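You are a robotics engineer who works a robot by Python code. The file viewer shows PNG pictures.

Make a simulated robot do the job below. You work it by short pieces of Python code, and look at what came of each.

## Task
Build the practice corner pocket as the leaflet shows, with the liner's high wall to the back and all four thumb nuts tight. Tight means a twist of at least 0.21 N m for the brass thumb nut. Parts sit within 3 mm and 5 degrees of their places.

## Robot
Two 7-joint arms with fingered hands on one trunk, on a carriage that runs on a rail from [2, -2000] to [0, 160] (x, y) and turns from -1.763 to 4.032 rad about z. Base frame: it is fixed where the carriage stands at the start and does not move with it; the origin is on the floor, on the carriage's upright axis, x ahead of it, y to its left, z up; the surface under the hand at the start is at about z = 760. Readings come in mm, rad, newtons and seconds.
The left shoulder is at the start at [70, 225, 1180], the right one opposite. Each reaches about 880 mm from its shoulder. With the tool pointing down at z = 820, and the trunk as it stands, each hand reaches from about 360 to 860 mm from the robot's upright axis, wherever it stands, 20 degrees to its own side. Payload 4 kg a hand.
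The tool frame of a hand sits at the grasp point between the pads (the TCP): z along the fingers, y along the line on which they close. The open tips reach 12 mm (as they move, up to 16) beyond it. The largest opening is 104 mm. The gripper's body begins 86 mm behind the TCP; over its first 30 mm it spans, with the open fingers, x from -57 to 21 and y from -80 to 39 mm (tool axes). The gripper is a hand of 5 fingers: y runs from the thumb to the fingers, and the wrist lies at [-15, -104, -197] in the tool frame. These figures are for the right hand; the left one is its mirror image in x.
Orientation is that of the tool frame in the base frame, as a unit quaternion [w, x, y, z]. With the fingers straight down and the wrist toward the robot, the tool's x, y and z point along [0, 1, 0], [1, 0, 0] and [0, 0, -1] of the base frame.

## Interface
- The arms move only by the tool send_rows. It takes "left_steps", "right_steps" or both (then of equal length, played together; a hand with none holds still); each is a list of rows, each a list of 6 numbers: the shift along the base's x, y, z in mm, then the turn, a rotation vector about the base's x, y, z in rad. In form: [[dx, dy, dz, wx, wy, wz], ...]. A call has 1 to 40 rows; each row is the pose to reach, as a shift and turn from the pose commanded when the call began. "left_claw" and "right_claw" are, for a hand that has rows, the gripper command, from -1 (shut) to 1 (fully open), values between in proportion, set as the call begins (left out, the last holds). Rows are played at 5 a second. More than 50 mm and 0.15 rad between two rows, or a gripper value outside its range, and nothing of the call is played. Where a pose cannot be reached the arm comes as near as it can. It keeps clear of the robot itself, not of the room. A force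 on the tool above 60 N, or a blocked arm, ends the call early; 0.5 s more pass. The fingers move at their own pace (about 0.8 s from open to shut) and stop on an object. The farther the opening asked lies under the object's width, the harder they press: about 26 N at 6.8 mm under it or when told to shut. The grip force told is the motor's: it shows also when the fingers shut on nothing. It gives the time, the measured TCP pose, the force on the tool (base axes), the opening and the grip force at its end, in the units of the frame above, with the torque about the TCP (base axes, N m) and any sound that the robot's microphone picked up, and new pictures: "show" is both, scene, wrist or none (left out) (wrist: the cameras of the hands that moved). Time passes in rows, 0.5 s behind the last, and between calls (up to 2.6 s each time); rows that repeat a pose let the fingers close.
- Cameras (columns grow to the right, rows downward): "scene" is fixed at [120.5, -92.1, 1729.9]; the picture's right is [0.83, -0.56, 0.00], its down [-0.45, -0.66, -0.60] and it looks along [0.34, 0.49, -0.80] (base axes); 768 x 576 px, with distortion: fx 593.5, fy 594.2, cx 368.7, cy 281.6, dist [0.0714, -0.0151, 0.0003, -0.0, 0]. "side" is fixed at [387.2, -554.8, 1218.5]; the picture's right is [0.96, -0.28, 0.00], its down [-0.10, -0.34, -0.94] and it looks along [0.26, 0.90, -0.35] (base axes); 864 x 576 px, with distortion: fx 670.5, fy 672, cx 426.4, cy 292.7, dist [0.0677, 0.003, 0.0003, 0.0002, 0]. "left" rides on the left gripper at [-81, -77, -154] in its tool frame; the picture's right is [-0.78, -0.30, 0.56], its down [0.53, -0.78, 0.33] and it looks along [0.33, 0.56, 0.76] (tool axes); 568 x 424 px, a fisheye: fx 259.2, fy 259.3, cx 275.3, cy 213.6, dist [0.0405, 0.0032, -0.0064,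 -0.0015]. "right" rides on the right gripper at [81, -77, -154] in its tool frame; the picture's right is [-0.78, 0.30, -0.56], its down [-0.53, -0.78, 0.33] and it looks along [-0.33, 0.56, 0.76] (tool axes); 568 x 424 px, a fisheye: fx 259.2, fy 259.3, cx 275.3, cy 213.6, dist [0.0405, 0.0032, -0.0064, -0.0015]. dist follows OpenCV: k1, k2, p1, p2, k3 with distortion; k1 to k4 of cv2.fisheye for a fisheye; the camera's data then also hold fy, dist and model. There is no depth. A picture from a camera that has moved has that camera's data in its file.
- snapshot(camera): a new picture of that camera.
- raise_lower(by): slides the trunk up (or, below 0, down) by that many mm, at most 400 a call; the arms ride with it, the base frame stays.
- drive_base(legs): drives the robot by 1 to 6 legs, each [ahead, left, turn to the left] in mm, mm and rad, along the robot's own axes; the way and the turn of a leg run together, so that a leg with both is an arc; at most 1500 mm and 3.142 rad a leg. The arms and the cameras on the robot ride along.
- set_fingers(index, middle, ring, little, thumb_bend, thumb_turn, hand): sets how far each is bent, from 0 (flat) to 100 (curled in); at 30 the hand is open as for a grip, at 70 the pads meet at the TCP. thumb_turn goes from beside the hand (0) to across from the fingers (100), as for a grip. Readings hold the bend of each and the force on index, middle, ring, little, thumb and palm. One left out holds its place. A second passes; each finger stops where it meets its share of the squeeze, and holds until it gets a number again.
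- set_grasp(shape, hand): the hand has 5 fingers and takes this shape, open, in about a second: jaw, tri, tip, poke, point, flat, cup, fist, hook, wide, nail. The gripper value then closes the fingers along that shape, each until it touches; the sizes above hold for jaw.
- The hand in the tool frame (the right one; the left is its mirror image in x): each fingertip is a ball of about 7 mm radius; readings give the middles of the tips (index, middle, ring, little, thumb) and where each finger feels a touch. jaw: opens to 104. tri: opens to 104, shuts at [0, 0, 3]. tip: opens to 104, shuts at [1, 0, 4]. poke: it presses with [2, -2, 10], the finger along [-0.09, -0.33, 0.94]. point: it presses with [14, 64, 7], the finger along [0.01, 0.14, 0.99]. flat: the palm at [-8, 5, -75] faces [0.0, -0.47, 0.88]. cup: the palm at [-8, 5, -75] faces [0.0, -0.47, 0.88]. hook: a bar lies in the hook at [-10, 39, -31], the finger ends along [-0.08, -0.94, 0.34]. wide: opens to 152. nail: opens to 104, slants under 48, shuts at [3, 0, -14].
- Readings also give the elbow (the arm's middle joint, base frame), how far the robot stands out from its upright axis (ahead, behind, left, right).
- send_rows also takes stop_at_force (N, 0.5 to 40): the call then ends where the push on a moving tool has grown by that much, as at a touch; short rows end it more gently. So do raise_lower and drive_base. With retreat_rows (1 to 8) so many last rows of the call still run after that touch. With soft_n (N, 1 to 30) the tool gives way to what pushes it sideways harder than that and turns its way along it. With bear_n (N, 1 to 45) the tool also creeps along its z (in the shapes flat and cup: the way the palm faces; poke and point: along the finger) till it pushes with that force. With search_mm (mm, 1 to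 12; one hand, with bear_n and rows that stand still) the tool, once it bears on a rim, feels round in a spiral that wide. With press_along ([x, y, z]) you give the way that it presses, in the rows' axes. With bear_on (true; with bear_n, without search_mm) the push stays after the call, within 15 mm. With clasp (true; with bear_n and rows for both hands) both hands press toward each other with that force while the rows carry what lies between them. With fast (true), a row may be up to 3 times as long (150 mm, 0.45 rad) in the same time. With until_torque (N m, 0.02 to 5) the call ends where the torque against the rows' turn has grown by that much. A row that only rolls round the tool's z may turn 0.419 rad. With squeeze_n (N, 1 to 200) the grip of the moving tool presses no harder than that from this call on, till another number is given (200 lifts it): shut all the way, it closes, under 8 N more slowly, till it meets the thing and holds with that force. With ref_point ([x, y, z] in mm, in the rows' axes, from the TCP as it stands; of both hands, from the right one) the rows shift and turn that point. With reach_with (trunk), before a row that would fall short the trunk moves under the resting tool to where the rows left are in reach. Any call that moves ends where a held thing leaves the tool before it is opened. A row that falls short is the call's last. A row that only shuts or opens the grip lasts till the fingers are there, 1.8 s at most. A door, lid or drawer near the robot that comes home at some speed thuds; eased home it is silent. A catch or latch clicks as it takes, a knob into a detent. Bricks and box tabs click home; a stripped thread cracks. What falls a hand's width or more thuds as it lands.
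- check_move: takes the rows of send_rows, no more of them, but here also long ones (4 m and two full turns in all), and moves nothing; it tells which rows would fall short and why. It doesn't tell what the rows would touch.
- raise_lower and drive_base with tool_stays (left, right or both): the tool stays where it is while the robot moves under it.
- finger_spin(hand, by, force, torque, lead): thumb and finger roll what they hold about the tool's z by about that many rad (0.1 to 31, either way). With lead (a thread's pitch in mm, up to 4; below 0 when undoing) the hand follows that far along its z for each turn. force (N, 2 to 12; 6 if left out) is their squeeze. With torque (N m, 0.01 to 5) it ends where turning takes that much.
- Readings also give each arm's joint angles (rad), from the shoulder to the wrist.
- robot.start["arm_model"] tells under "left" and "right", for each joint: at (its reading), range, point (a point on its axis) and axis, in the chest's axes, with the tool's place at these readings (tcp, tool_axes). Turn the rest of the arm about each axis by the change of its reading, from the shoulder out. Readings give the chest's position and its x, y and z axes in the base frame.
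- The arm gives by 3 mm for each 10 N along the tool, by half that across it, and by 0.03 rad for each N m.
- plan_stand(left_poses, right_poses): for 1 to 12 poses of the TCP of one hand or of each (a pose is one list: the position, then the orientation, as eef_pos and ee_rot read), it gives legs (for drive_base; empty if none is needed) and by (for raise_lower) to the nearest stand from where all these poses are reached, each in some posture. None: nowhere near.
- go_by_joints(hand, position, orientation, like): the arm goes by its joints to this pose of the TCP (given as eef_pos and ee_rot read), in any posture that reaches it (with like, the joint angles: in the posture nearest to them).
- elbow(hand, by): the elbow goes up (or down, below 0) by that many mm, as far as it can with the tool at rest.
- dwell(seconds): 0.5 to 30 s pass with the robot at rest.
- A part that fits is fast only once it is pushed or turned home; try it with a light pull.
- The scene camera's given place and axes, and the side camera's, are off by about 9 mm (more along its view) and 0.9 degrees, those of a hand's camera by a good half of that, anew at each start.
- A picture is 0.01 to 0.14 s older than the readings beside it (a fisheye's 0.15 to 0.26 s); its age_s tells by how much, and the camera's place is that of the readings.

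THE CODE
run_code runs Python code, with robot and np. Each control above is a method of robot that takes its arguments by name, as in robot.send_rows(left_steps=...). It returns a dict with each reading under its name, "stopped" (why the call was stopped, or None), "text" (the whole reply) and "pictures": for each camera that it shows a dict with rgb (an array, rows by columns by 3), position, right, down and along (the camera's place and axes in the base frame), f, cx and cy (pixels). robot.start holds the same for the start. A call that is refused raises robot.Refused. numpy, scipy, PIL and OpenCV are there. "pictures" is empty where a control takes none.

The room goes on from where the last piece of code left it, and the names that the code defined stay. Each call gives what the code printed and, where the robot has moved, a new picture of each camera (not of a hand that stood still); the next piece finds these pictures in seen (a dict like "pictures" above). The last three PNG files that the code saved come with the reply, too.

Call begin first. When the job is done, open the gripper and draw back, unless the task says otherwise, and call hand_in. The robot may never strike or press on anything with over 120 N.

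Request:
begin()

```text
The code runs in /workdir/runs/start0.
time: 0.0
left_eef_pos: [348.9, 506.4, 1042.3]
left_ee_rot: [-0.001, 0.707, 0.707, 0.0]
left_force: [-1.6, -0.5, 0.7]
left_ft_torque: [-0.01, 0.01, 0.02]
left_grip_width: 103.4
left_gripper_force: 0.1
left_shape: jaw
left_bend: [30.0, 30.0, 30.0, 30.0, 30.0, 97.0]
left_finger forces: [0.0, 0.0, 0.0, 0.0, 0.0, 0.0]
left_fingertips: [[-6.3, 57.8, 3.2], [11.5, 59.2, 4.2], [29.1, 60.0, 0.7], [42.3, 56.6, -19.5], [0.2, -58.8, 2.8]]
left_joint angles: [-0.267, 0.949, 1.033, 2.154, 1.274, -1.787, 0.031]
left_elbow: [29.4, 510.7, 999.7]
right_eef_pos: [617.8, 66.5, 1147.8]
right_ee_rot: [0.0, 0.708, 0.707, 0.0]
right_force: [0.0, 0.0, 0.2]
right_ft_torque: [-0.05, 0.04, 0.01]
right_grip_width: 103.6
right_gripper_force: 0.1
right_shape: jaw
right_bend: [30.0, 30.0, 30.0, 30.0, 30.0, 97.0]
right_finger forces: [0.0, 0.0, 0.0, 0.0, 0.0, 0.0]
right_fingertips: [[5.8, 57.8, 2.9], [-10.9, 59.7, 4.0], [-28.3, 60.2, 0.6], [-43.4, 56.4, -18.8], [0.3, -59.4, 2.3]]
right_joint angles: [1.936, 0.105, -1.585, 1.312, -1.831, 1.459, -1.918]
right_elbow: [388.3, -242.0, 1302.4]
trunk travel left (down, up): [-675.0, 265.0]
robot x, y, heading: [0.1, 2.0, -0.001]
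stands out: [694.0, 228.0, 583.0, 2221.0]
chest position: [-0.4, -0.2, 1179.5]
chest axes: [[1.0, 0.0, 0.0], [0.0, 1.0, 0.0], [0.0, 0.0, 1.0]]
at 0 s; pictures: scene, right, left, side
```

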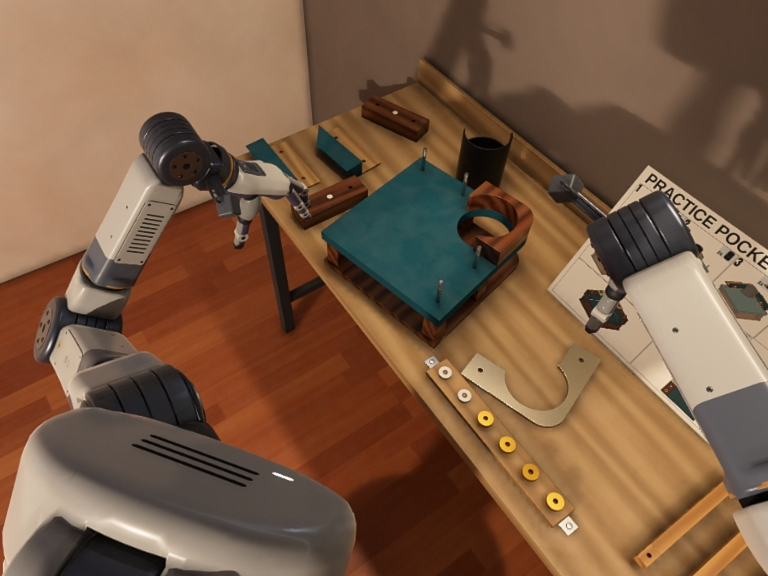

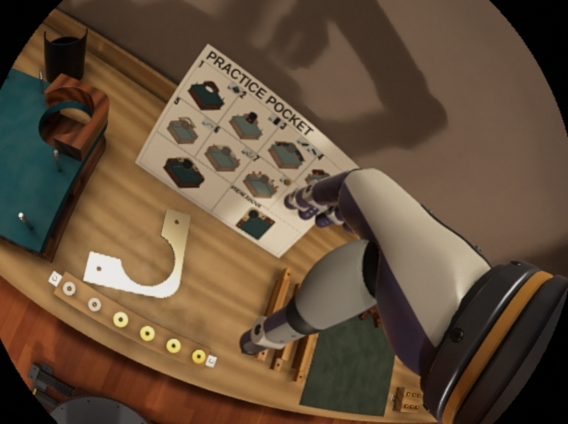

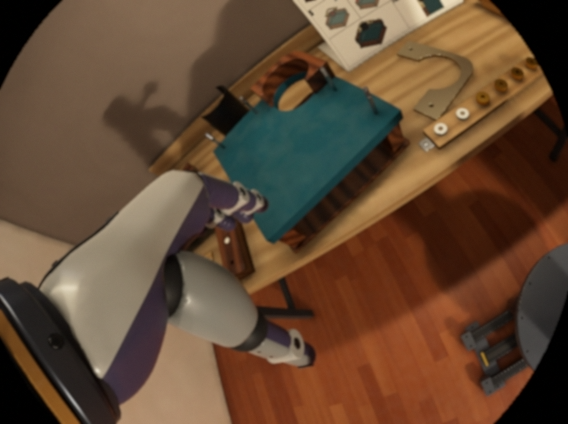

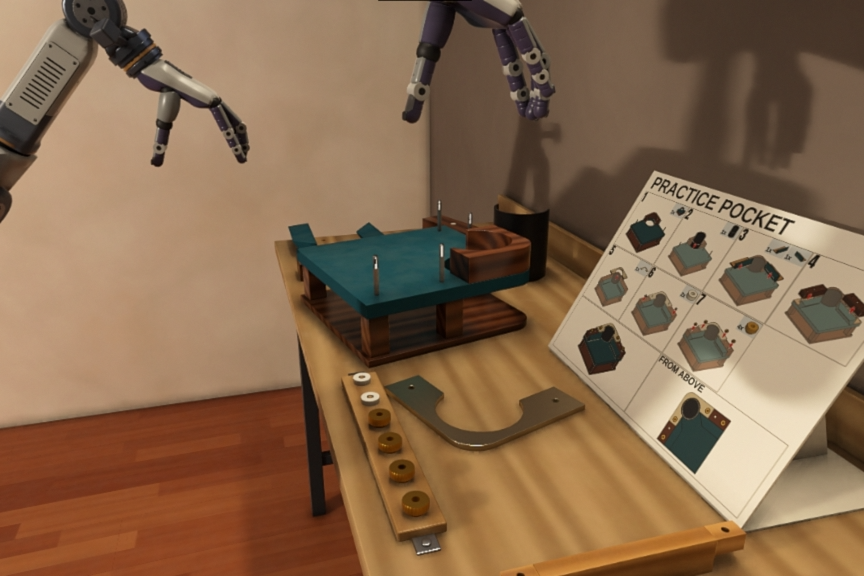

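```python
import numpy as np, cv2, os, json
from PIL import Image
print(robot.start.keys())
P=robot.start['pictures']
for k,v in P.items():
    print(k,{a:(b if a!='rgb' else b.shape) for a,b in v.items()})
def crop(p,box,s,name):
    im=Image.fromarray(p['rgb'] if isinstance(p,dict) else p).crop(box)
    im=im.resize((int(im.width*s),int(im.height*s)),Image.LANCZOS); im.save(name)
crop(P['side'],(540,160,864,540),3.5,'a.png')
crop(P['scene'],(230,60,630,360),3.5,'b.png')
print(robot.start['arm_model'])
print(os.getcwd(), os.listdir('.'))
```

```text
dict_keys(['stopped', 'text', 'time', 'left_eef_pos', 'left_ee_rot', 'left_force', 'left_ft_torque', 'left_grip_width', 'left_gripper_force', 'left_shape', 'left_bend', 'left_finger forces', 'left_fingertips', 'left_joint angles', 'left_elbow', 'right_eef_pos', 'right_ee_rot', 'right_force', 'right_ft_torque', 'right_grip_width', 'right_gripper_force', 'right_shape', 'right_bend', 'right_finger forces', 'right_fingertips', 'right_joint angles', 'right_elbow', 'trunk travel left (down, up)', 'robot x, y, heading', 'stands out', 'chest position', 'chest axes', 'pictures', 'arm_model'])
scene {'position': array([ 120.5,  -92.1, 1729.9]), 'right': array([ 0.8261, -0.5635,  0.    ]), 'down': array([-0.4516, -0.6621, -0.5981]), 'along': array([ 0.337 ,  0.4941, -0.8014]), 'f': 593.5, 'cx': 368.7, 'cy': 281.6, 'fy': 594.2, 'dist': array([ 0.0714, -0.0151,  0.0003, -0.    ,  0.    ]), 'model': 'radial', 'age_s': 0.045, 'rgb': (576, 768, 3)}
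right {'position': array([ 539.8,  147. , 1300.3]), 'right': array([ 0.2974, -0.7757,  0.5566]), 'down': array([-0.7769, -0.5354, -0.3311]), 'along': array([ 0.555 , -0.3339, -0.7619]), 'f': 259.2, 'cx': 275.3, 'cy': 213.6, 'fy': 259.3, 'dist': array([ 0.0405,  0.0032, -0.0064, -0.0015]), 'model': 'fisheye', 'age_s': 0.215, 'rgb': (424, 568, 3)}
left {'position': array([ 271.6,  423.4, 1196.8]), 'right': array([-0.2966, -0.7759, -0.5569]), 'down': array([-0.7769,  0.5352, -0.3318]), 'along': array([ 0.5555,  0.3342, -0.7614]), 'f': 259.2, 'cx': 275.3, 'cy': 213.6, 'fy': 259.3, 'dist': array([ 0.0405,  0.0032, -0.0064, -0.0015]), 'model': 'fisheye', 'age_s': 0.255, 'rgb': (424, 568, 3)}
side {'position': array([ 387.2, -554.8, 1218.5]), 'right': array([ 0.9603, -0.2789,  0.    ]), 'down': array([-0.0989, -0.3405, -0.935 ]), 'along': array([ 0.2608,  0.8979, -0.3545]), 'f': 670.5, 'cx': 426.4, 'cy': 292.7, 'fy': 672.0, 'dist': array([0.0677, 0.003 , 0.0003, 0.0002, 0.    ]), 'model': 'radial', 'age_s': 0.059, 'rgb': (576, 864, 3)}
{'left': {'at': [-0.26634, 0.94946, 1.03271, 2.15391, 1.27444, -1.78704, 0.03107], 'range': [[-1.15192, 2.96706], [-0.40143, 2.56563], [-2.56563, 2.56563], [0.03491, 2.51327], [-2.86234, 2.86234], [-2.00713, 2.00713], [-3.00197, 3.00197]], 'point': [[70.0, 155.0, 0.0], [70.0, 225.0, 0.0], [54.4, 307.9, -57.3], [31.5, 511.4, -180.2], [103.0, 527.4, -105.9], [244.5, 520.8, 59.2], [277.6, 520.8, 15.3]], 'axis': [[0.0, -1.0, 0.0], [0.9648, 0.0, -0.2631], [0.1532, -0.8131, 0.5616], [0.7188, -0.2984, -0.628], [-0.6505, 0.0304, -0.7589], [-0.0249, -0.9995, -0.0187], [-0.6018, 0.0, 0.7986]], 'slides': [False, False, False, False, False, False, False], 'tcp': [349.0, 505.8, -138.0], 'tool_axes': [[0.0001, 1.0, 0.0], [1.0, -0.0001, 0.0], [0.0, 0.0, -1.0]]},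 'right': {'at': [1.93627, 0.10507, -1.58493, 1.31231, -1.83033, 1.45927, -1.91777], 'range': [[-1.15192, 2.96706], [-0.40143, 2.56563], [-2.56563, 2.56563], [0.03491, 2.51327], [-2.86234, 2.86234], [-2.00713, 2.00713], [-3.00197, 3.00197]], 'point': [[70.0, -155.0, 0.0], [70.0, -225.0, 0.0], [164.7, -235.7, 36.3], [387.8, -240.8, 121.3], [439.7, -152.2, 139.8], [513.1, 51.2, 164.7], [546.2, 51.2, 120.8]], 'axis': [[0.0, -1.0, 0.0], [0.3574, 0.0, -0.9339], [0.9288, -0.1048, 0.3555], [-0.356, 0.014, 0.9344], [0.3369, 0.9346, 0.1144], [-0.7511, 0.34, -0.566], [0.6018, 0.0, -0.7986]], 'slides': [False, False, False, False, False, False, False], 'tcp': [617.5, 66.2, -32.5], 'tool_axes': [[0.0, 1.0, -0.0001], [1.0, 0.0, 0.0], [0.0, -0.0001, -1.0]]}}
/workdir/runs/start0 ['now.json', '.link', '.new', 'a.png', '.mark', '.shown', 'printed.txt', 'pics', 'b.png']
at 0 s; pictures: a.png, b.png
```

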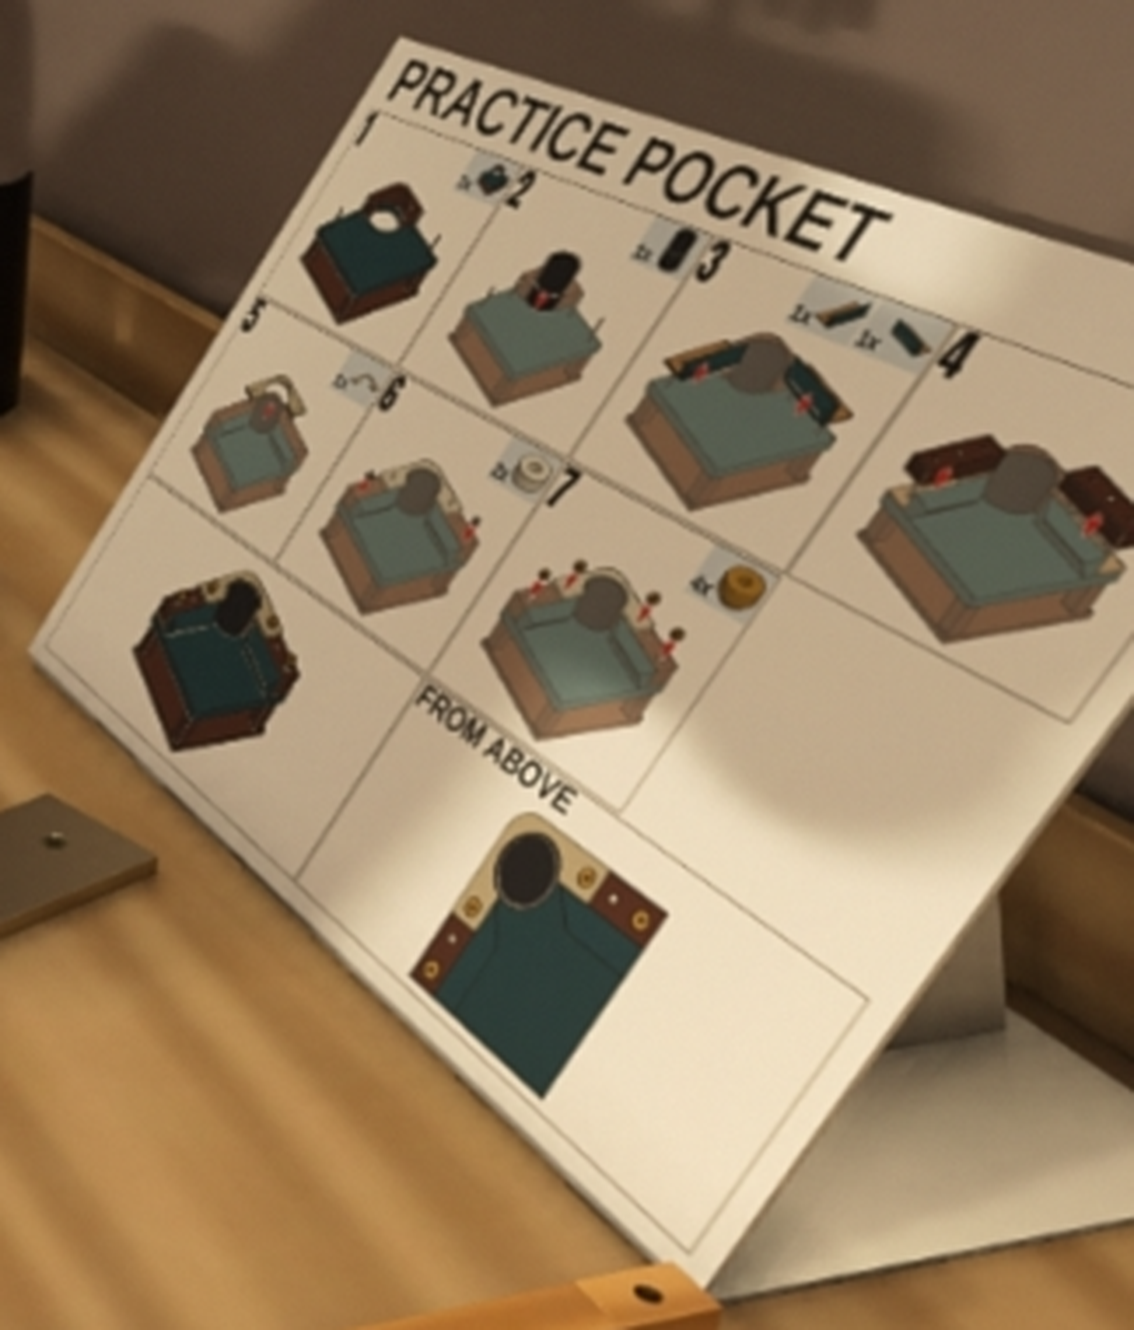

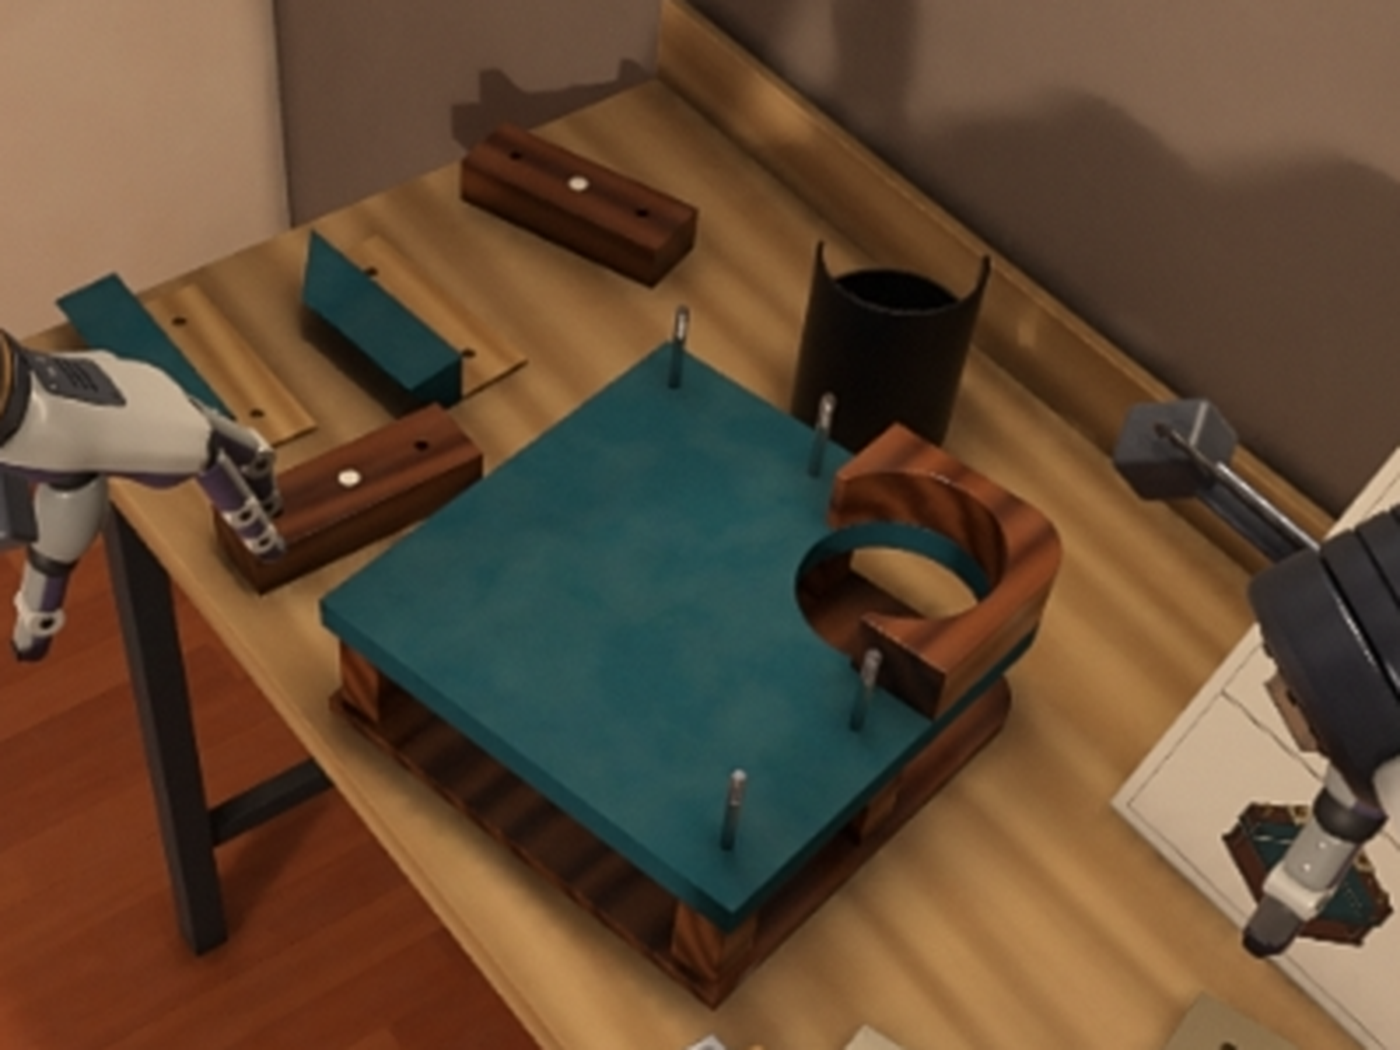

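```python
lib = r'''
import numpy as np, cv2
from PIL import Image, ImageDraw
from scipy.spatial.transform import Rotation as Rot
from scipy.optimize import least_squares
np.set_printoptions(precision=2,suppress=True,linewidth=160)
def K(p): return np.array([[p['f'],0,p['cx']],[0,p['fy'],p['cy']],[0,0,1.]])
def Rc(p):
    M=np.array([p['right'],p['down'],p['along']],float).T
    u,s,vt=np.linalg.svd(M); return u@vt
def rays(p,uv):
    uv=np.array(uv,float).reshape(-1,1,2)
    if p['model']=='fisheye': n=cv2.fisheye.undistortPoints(uv,K(p),np.array(p['dist'],float).reshape(4,1))
    else: n=cv2.undistortPoints(uv,K(p),np.array(p['dist'],float))
    n=n.reshape(-1,2); d=np.c_[n,np.ones(len(n))]@Rc(p).T
    return d/np.linalg.norm(d,axis=1,keepdims=True)
def onz(p,uv,z):
    d=rays(p,uv); o=np.array(p['position'],float)
    r=o+d*((z-o[2])/d[:,2])[:,None]
    return r[0] if len(r)==1 else r
def proj(p,X):
    X=np.array(X,float).reshape(-1,3); c=(X-np.array(p['position']))@Rc(p)
    if p['model']=='fisheye':
        r=np.hypot(c[:,0],c[:,1])+1e-12; th=np.arctan2(r,c[:,2]); k=p['dist']
        td=th*(1+k[0]*th**2+k[1]*th**4+k[2]*th**6+k[3]*th**8)
        x=c[:,0]/r*td; y=c[:,1]/r*td
    else:
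        x0=c[:,0]/c[:,2]; y0=c[:,1]/c[:,2]; k1,k2,p1,p2,k3=p['dist']; r2=x0**2+y0**2
        g=1+k1*r2+k2*r2**2+k3*r2**3
        x=x0*g+2*p1*x0*y0+p2*(r2+2*x0**2); y=y0*g+p1*(r2+2*y0**2)+2*p2*x0*y0
    return np.c_[p['f']*x+p['cx'],p['fy']*y+p['cy']]
def tri(obs):
    A=np.zeros((3,3)); b=np.zeros(3); L=[]
    for p,uv in obs:
        d=rays(p,uv)[0]; o=np.array(p['position'],float); M=np.eye(3)-np.outer(d,d); A+=M; b+=M@o; L.append((M,o))
    X=np.linalg.solve(A,b)
    return X,np.array([np.linalg.norm(M@(X-o)) for M,o in L])
def qR(q): return Rot.from_quat([q[1],q[2],q[3],q[0]]).as_matrix()
def Rq(R):
    x,y,z,w=Rot.from_matrix(R).as_quat(); return [float(w),float(x),float(y),float(z)]
def Rz(a): return Rot.from_rotvec([0,0,np.radians(a)]).as_matrix()
def Rx(a): return Rot.from_rotvec([np.radians(a),0,0]).as_matrix()
def Ry(a): return Rot.from_rotvec([0,np.radians(a),0]).as_matrix()
R0=np.array([[0,1,0],[1,0,0],[0,0,-1.]])
def down(yaw): return Rz(yaw)@R0
def zoom(p,box,s,name=None,pts=None,grid=20,gamma=1.0):
    a=p['rgb'] if isinstance(p,dict) else p
    if gamma!=1: a=(255*(a/255.)**gamma).astype(np.uint8)
    im=Image.fromarray(a).crop(box)
    im=im.resize((int(im.width*s),int(im.height*s)),Image.BICUBIC)
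    d=ImageDraw.Draw(im)
    f=lambda u,v:((u-box[0]+.5)*s,(v-box[1]+.5)*s)
    if grid:
        for u in range(-(-box[0]//grid)*grid,box[2],grid):
            x=f(u,0)[0]; d.line([x,0,x,8],fill='yellow'); d.text((x+2,8),str(u),fill='yellow')
        for v in range(-(-box[1]//grid)*grid,box[3],grid):
            y=f(0,v)[1]; d.line([0,y,8,y],fill='yellow'); d.text((10,y-5),str(v),fill='yellow')
    if pts is not None:
        for u,v in np.array(pts).reshape(-1,2):
            x,y=f(u,v); d.ellipse([x-1.5,y-1.5,x+1.5,y+1.5],fill=(255,0,255))
    if name: im.save(name)
    return im
def ortho(p,x0,x1,y0,y1,z,s,name=None,pts=None,grid=20,gamma=1.0):
    # top view: picture up = +x, picture left = +y
    W=int((y1-y0)*s); H=int((x1-x0)*s)
    ys=y1-(np.arange(W)+.5)/s; xs=x1-(np.arange(H)+.5)/s
    Y,X=np.meshgrid(ys,xs); uv=proj(p,np.c_[X.ravel(),Y.ravel(),np.full(X.size,z)]).astype(np.float32).reshape(H,W,2)
    a=cv2.remap(p['rgb'],uv[...,0],uv[...,1],cv2.INTER_CUBIC)
    if gamma!=1: a=(255*(a/255.)**gamma).astype(np.uint8)
    im=Image.fromarray(a); d=ImageDraw.Draw(im,'RGBA')
    if grid:
        for y in range(int(-(-y0//grid)*grid),int(y1)+1,grid):
            u=(y1-y)*s; d.line([u,0,u,H],fill=(255,255,255,45)); d.text((u+2,2),str(y),fill='yellow')
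        for x in range(int(-(-x0//grid)*grid),int(x1)+1,grid):
            v=(x1-x)*s; d.line([0,v,W,v],fill=(255,255,255,45)); d.text((2,v+1),str(x),fill='yellow')
    if pts is not None:
        for q in pts:
            u=(y1-q[1])*s; v=(x1-q[0])*s; d.ellipse([u-1.5,v-1.5,u+1.5,v+1.5],fill=(255,0,255))
    if name: im.save(name)
    return im
def pinview(p,target,size,px,name=None,up=(0,0,1),pts=None,gamma=1.0):
    o=np.array(p['position'],float); t=np.array(target,float); a=t-o; D=np.linalg.norm(a); a/=D
    r=np.cross(a,up); r/=np.linalg.norm(r); dn=np.cross(a,r)
    g=((np.arange(px)+.5)/px-.5)*size; U,V=np.meshgrid(g,g)
    uv=proj(p,t+U.ravel()[:,None]*r+V.ravel()[:,None]*dn).astype(np.float32).reshape(px,px,2)
    A=cv2.remap(p['rgb'],uv[...,0],uv[...,1],cv2.INTER_CUBIC)
    if gamma!=1: A=(255*(A/255.)**gamma).astype(np.uint8)
    im=Image.fromarray(A); d=ImageDraw.Draw(im)
    if pts is not None:
        for q in np.array(pts,float).reshape(-1,3):
            w=q-o; w=w/(w@a)*D; x=((w@r)/size+.5)*px; y=((w@dn)/size+.5)*px; d.ellipse([x-1.2,y-1.2,x+1.2,y+1.2],fill=(255,0,255))
    if name: im.save(name)
    return im
def hcat(ims,name):
    W=sum(i.width for i in ims); H=max(i.height for i in ims); o=Image.new('RGB',(W,H)); x=0
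    for i in ims: o.paste(i,(x,0)); x+=i.width
    o.save(name); return o
'''
open('lib.py','w').write(lib); exec(lib)
sc,sd=P['scene'],P['side']
for n,a,b in [('s_far_outer',(424.5,149),(440,201)),('s_far_in',(466.5,173.5),(470,213)),('s_near_in',(479,247),(442,244)),('s_near_out',(440.5,281),(376,256)),('nut4',(555,500),(415.5,498)),('wash1',(445,372),(361.5,376))]:
    print(n,tri([(sc,a),(sd,b)]))
ortho(sc,250,950,-350,850,760,1.2,'a.png',grid=50)
for n,uv in [('TL',(655,171)),('BL',(549,347)),('BR',(742,527))]:
    print(n, onz(sd,uv,760))
print(tri([(sc,(649,166)),(sd,(655,171))]),tri([(sc,(548,289)),(sd,(549,347))]))
```

```text
s_far_outer (array([745.39, 613.24, 931.81]), array([8.28, 8.28]))
s_far_in (array([767.93, 509.86, 932.61]), array([7.64, 7.64]))
s_near_in (array([668.93, 356.2 , 929.55]), array([7.83, 7.83]))
s_near_out (array([566.2 , 337.11, 926.87]), array([6.31, 6.31]))
nut4 (array([525.89, -16.87, 785.71]), array([6.91, 6.91]))
wash1 (array([523.04, 248.69, 787.65]), array([6.56, 6.56]))
TL [1866.12 1567.46  760.  ]
BL [843.61 319.42 760.  ]
BR [ 842.81 -109.64  760.  ]
(array([ 953.15,  271.47, 1034.1 ]), array([10.55, 10.55])) (array([815.76, 282.32, 775.22]), array([9.32, 9.32]))
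at 0 s; pictures: a.png
```

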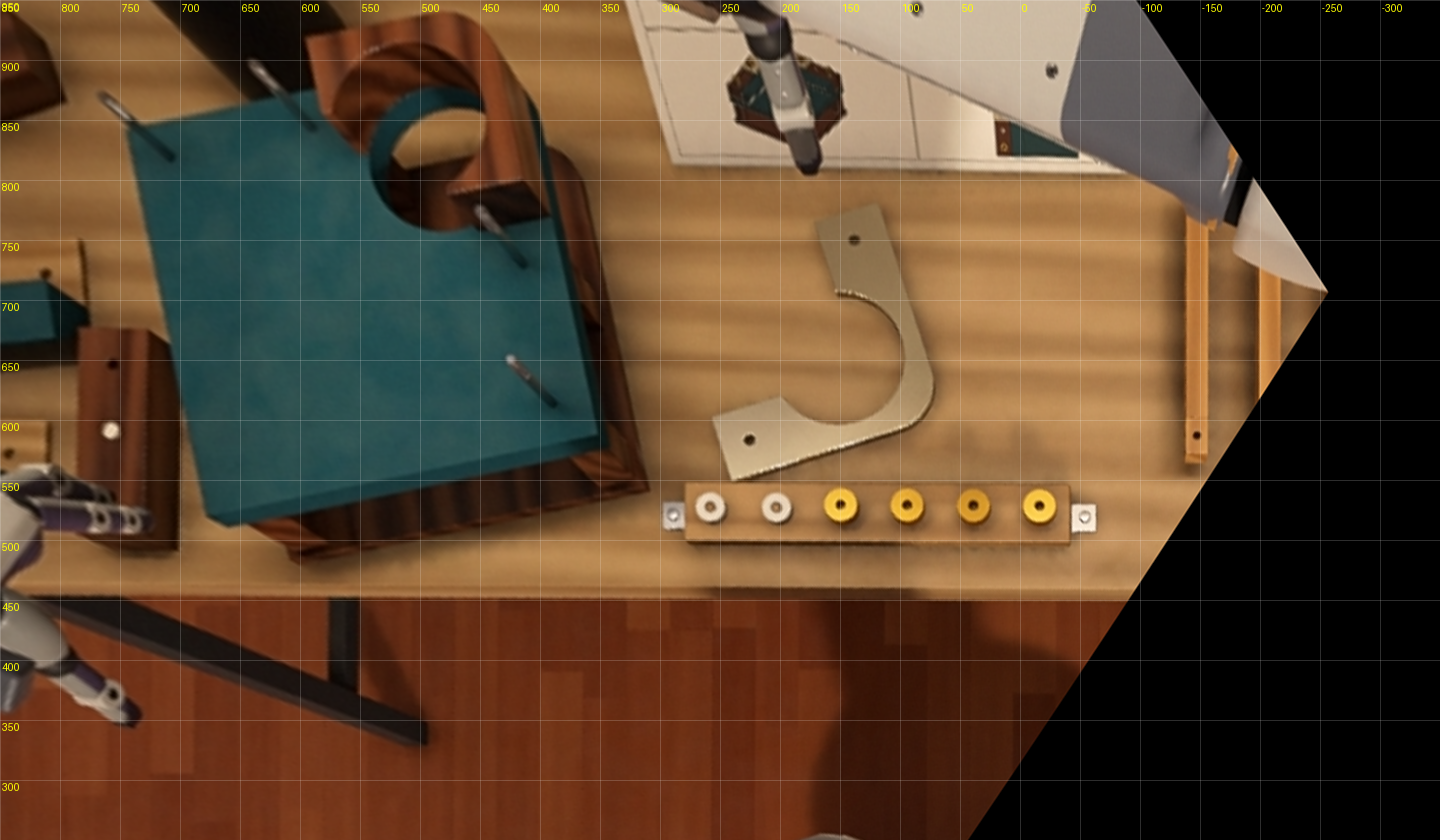

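```python
lib2 = r'''
S={'last':robot.start}
def upd(r):
    S['last']=r; return r
def pose(h):
    r=S['last']; return np.array(r[h+'_eef_pos'],float),qR(r[h+'_ee_rot'])
def rep(r,h):
    p,R=np.array(r[h+'_eef_pos']),qR(r[h+'_ee_rot'])
    e=Rot.from_matrix(R@R0.T).as_euler('zyx',degrees=True)
    print(f"t={r['time']:.1f} {h} p={p} yaw,ry,rx={e} F={np.array(r[h+'_force'])} T={np.array(r[h+'_ft_torque'])} w={r[h+'_grip_width']} g={r[h+'_gripper_force']} ff={r[h+'_finger forces']} stop={r['stopped']}")
    known=('time','left_','right_','trunk travel','robot x','stands out','chest')
    for l in r['text'].split('\n'):
        if l.strip() and not l.startswith(known): print('   >',l)
def mkrows(p0,R0_,p1,R1,step=40,astep=0.13,minrows=1):
    d=np.array(p1,float)-p0; w=Rot.from_matrix(R1@R0_.T).as_rotvec()
    n=max(minrows,int(np.ceil(max(np.linalg.norm(d)/step,np.linalg.norm(w)/astep))))
    return [list(map(float,np.r_[d*(i/n),w*(i/n)])) for i in range(1,n+1)]
def send(h,rows,claw=None,quiet=False,**kw):
    a={h+'_steps':[list(map(float,r)) for r in rows]}
    if claw is not None: a[h+'_claw']=float(claw)
    r=upd(robot.send_rows(**a,**kw))
    if not quiet: rep(r,h)
    return r
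def mv(h,p=None,R=None,step=40,astep=0.13,claw=None,hold=0,quiet=False,**kw):
    p0,Rr=pose(h)
    rows=mkrows(p0,Rr,p0 if p is None else p,Rr if R is None else R,step,astep)
    if len(rows)+hold>40:
        rows=mkrows(p0,Rr,p0 if p is None else p,Rr if R is None else R,min(49,step*len(rows)/(39-hold)),min(.149,astep*len(rows)/(39-hold)))
    return send(h,rows+[rows[-1]]*hold,claw,quiet,**kw)
def rel(h,d,w=(0,0,0),step=40,astep=0.13,claw=None,hold=0,quiet=False,**kw):
    rows=mkrows(np.zeros(3),np.eye(3),d,Rot.from_rotvec(w).as_matrix(),step,astep)
    return send(h,rows+[rows[-1]]*hold,claw,quiet,**kw)
def chk(h,p,R):
    p0,Rr=pose(h); rows=mkrows(p0,Rr,p,R,60,0.2)
    r=robot.check_move(**{h+'_steps':rows}); print(r['text'] if isinstance(r,dict) else r); return r
SH=[]
def snap(cam):
    r=robot.snapshot(camera=cam); p=dict(r['pictures'][cam])
    if cam in('left','right'):
        p['tcp'],p['Rt']=pose(cam)
    p['cam']=cam; p['id']=len(SH); SH.append(p); return p
'''
open('lib2.py','w').write(lib2); exec(lib2)
chk('right',[700,90,980],R0)
r=mv('right',[700,90,980],R0,hold=1)
print(r['text'])
p=snap('right'); print({k:v for k,v in p.items() if k!='rgb'})
```

```text
every row is in reach
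right fingertips at the last pose, as now bent (base frame): [[758.0, 96.0, 977.0], [759.0, 79.0, 976.0], [759.0, 62.0, 980.0], [757.0, 47.0, 999.0], [641.0, 90.0, 978.0]]
t=1.6 right p=[700.5  89.3 978.4] yaw,ry,rx=[-0.08  0.   -0.  ] F=[1.1 0.4 0.1] T=[ 0.01 -0.01  0.02] w=103.3 g=0.1 ff=[0.1, 0.0, 0.0, 0.0, 0.1, 0.0] stop=None
   > right joints allow a turn about the tool's z of: [0.524, -0.698]
time: 1.6
left_eef_pos: [348.6, 506.2, 1042.3]
left_ee_rot: [-0.001, 0.707, 0.707, 0.0]
left_force: [-0.3, 0.2, -0.1]
left_ft_torque: [-0.02, -0.02, 0.03]
left_grip_width: 103.4
left_gripper_force: 0.0
left_shape: jaw
left_bend: [30.0, 30.0, 30.0, 30.0, 30.0, 97.0]
left_finger forces: [0.0, 0.0, 0.1, 0.0, 0.0, 0.1]
left_fingertips: [[-6.3, 57.8, 3.2], [11.5, 59.2, 4.2], [29.1, 60.0, 0.7], [42.3, 56.6, -19.5], [0.2, -58.8, 2.8]]
left_joint angles: [-0.271, 0.939, 1.03, 2.157, 1.265, -1.78, 0.024]
left_elbow: [29.1, 509.9, 1004.2]
right_eef_pos: [700.5, 89.3, 978.4]
right_ee_rot: [0.0, 0.708, 0.707, 0.0]
right_force: [1.1, 0.4, 0.1]
right_ft_torque: [0.01, -0.01, 0.02]
right_grip_width: 103.3
right_gripper_force: 0.1
right_shape: jaw
right_bend: [30.0, 30.0, 30.0, 30.0, 30.0, 97.0]
right_finger forces: [0.1, 0.0, 0.0, 0.0, 0.1, 0.0]
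right_fingertips: [[5.8, 57.8, 2.9], [-10.9, 59.7, 4.0], [-28.3, 60.2, 0.6], [-43.4, 56.4, -18.8], [0.3, -59.4, 2.3]]
right_joint angles: [1.607, -0.061, -1.674, 0.948, -2.058, 1.189, -2.005]
right_elbow: [407.4, -182.8, 1194.3]
right joints allow a turn about the tool's z of: [0.524, -0.698]
trunk travel left (down, up): [-675.0, 265.0]
robot x, y, heading: [0.1, 2.0, -0.001]
stands out: [776.0, 228.0, 582.0, 2220.0]
chest position: [-0.5, -0.0, 1183.8]
chest axes: [[1.0, 0.0, 0.0004], [0.0, 1.0, 0.0001], [-0.0004, -0.0001, 1.0]]
{'position': array([ 622.6,  169.7, 1133.2]), 'right': array([ 0.29, -0.78,  0.56]), 'down': array([-0.78, -0.53, -0.33]), 'along': array([ 0.56, -0.33, -0.76]), 'f': 259.2, 'cx': 275.3, 'cy': 213.6, 'fy': 259.3, 'dist': array([ 0.04,  0.  , -0.01, -0.  ]), 'model': 'fisheye', 'age_s': 0.201, 'tcp': array([700.5,  89.3, 978.4]), 'Rt': array([[ 0.,  1.,  0.],
       [ 1., -0.,  0.],
       [ 0.,  0., -1.]]), 'cam': 'right', 'id': 0}
at 2 s; pictures: scene, right, side
```

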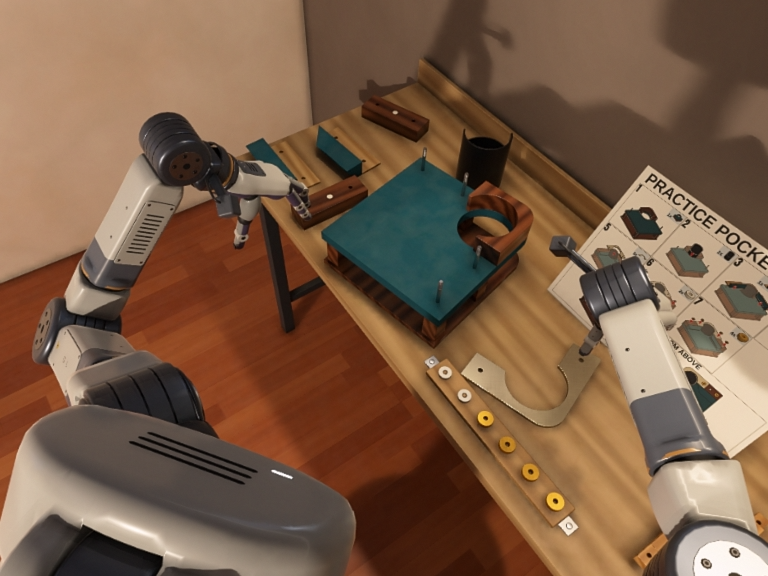

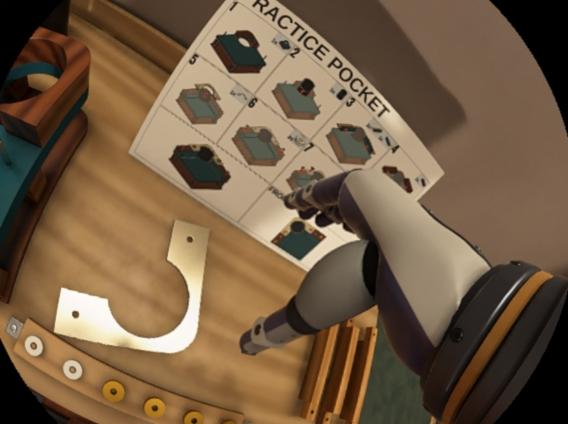

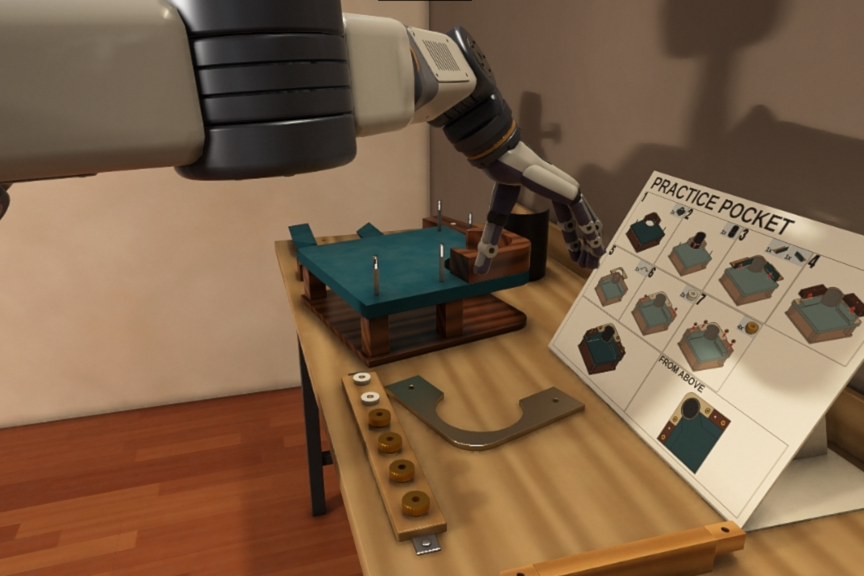

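```python
r=mv('right',[760,-40,960],R0,hold=2)
p=snap('right')
a=pinview(p,[905,60,935],330,1100,'a.png')
b=pinview(snap('scene'),[885,110,900],420,1100,'b.png')
```

```text
t=3.1 right p=[759.4 -38.6 960. ] yaw,ry,rx=[-0.08  0.   -0.  ] F=[-0.1  0.4  0.6] T=[-0.04  0.03  0.03] w=103.3 g=0.1 ff=[0.0, 0.0, 0.1, 0.0, 0.0, 0.0] stop=None
   > right joints allow a turn about the tool's z of: [0.698, -0.524]
at 3 s; pictures: scene, right, side, a.png, b.png
```

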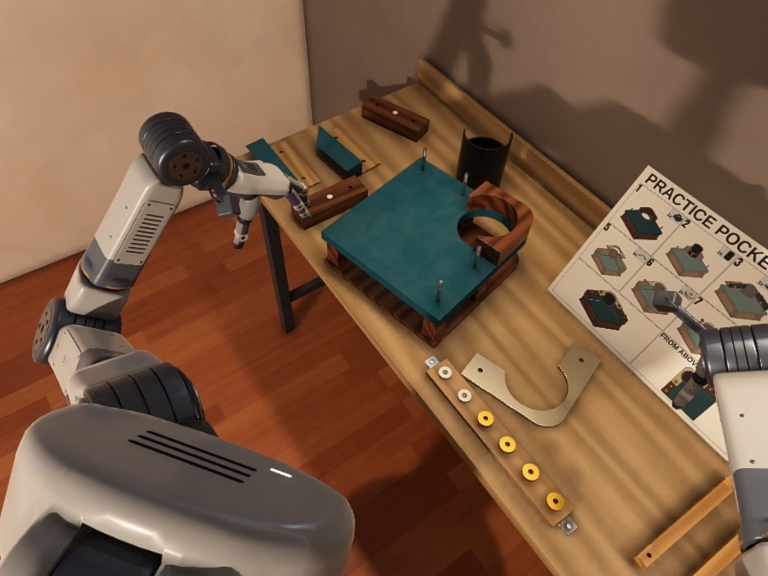

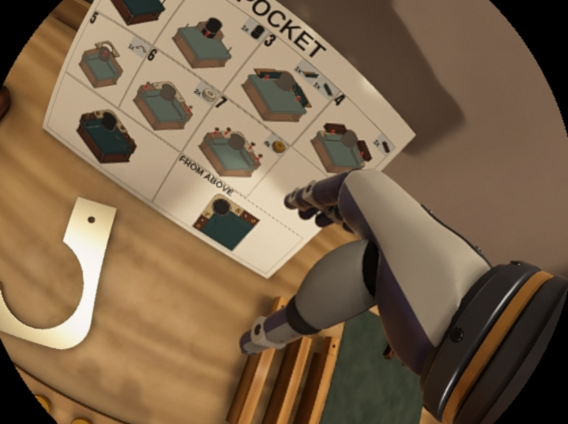

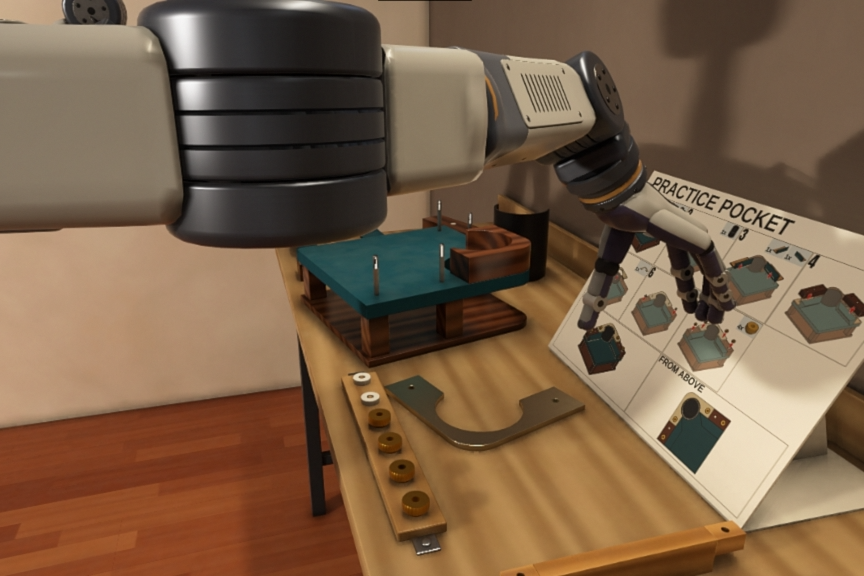

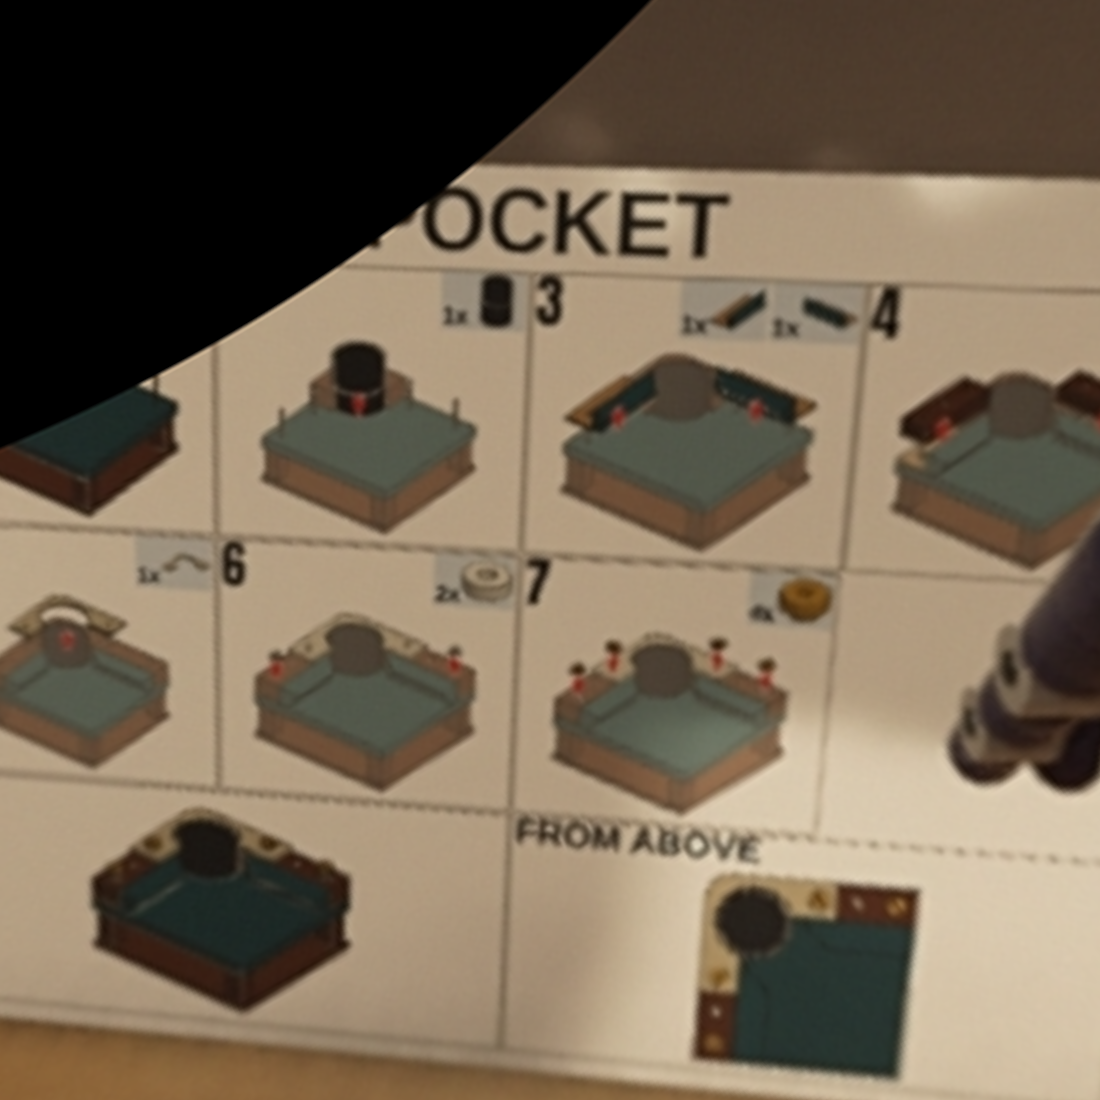

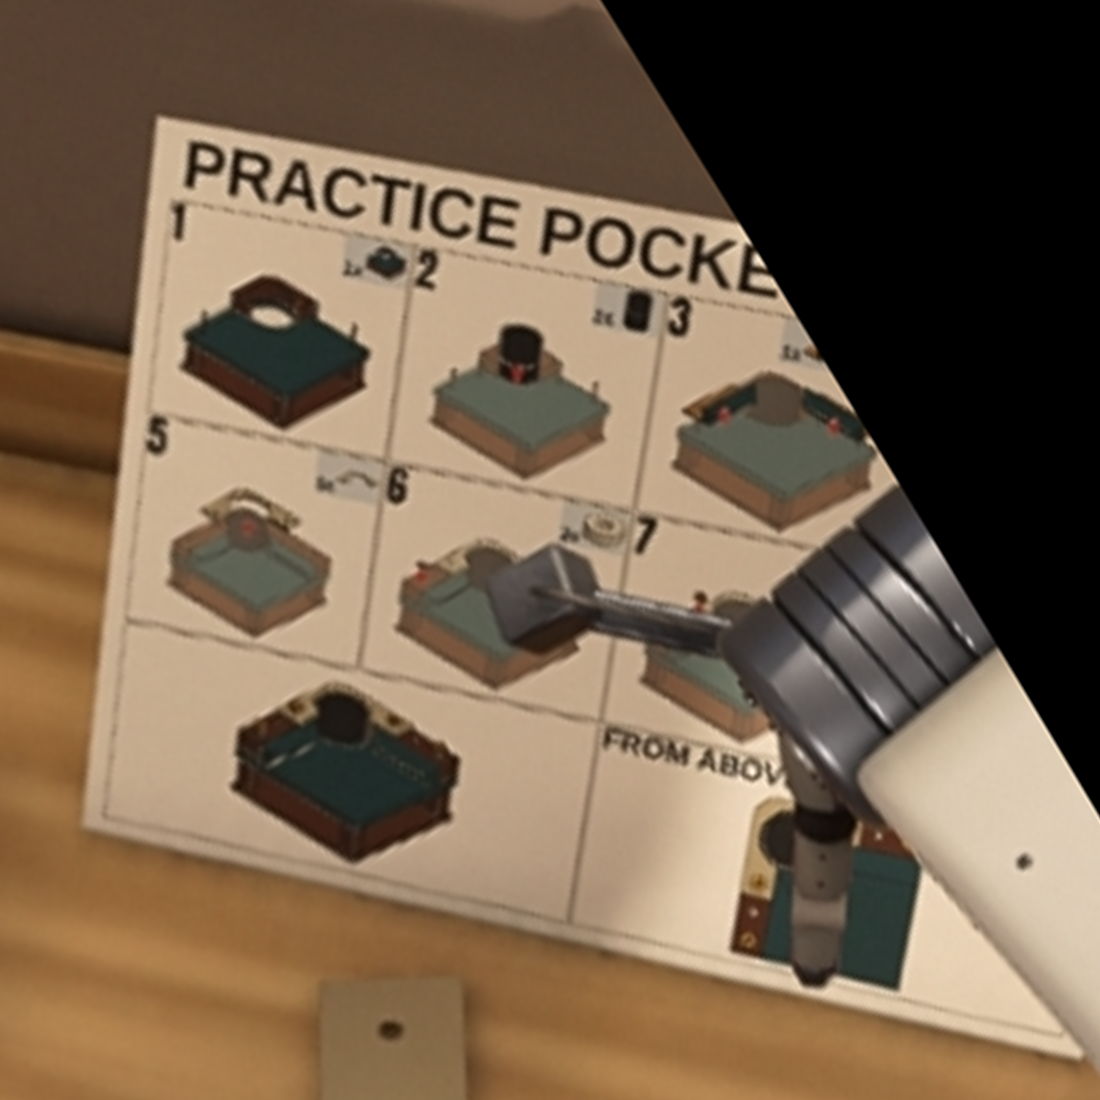

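```python
r=mv('right',[600,-20,1020],R0,hold=1)
sc=snap('scene')
ortho(sc,400,1000,450,1100,775,2,'a.png',grid=50)
zoom(sc,(235,85,445,235),6,'b.png')
zoom(snap('side'),(275,185,565,375),4.5,'c.png')
```

```text
t=4.6 right p=[ 598.7  -20.2 1021.2] yaw,ry,rx=[-0.08  0.   -0.  ] F=[-0.5  0.1  0.6] T=[-0.03 -0.01  0.  ] w=103.3 g=0.1 ff=[0.0, 0.0, 0.1, 0.0, 0.1, 0.1] stop=None
   > right joints allow a turn about the tool's z of: [2.094, -0.873]
at 5 s; pictures: scene, right, side, a.png, b.png, c.png
```

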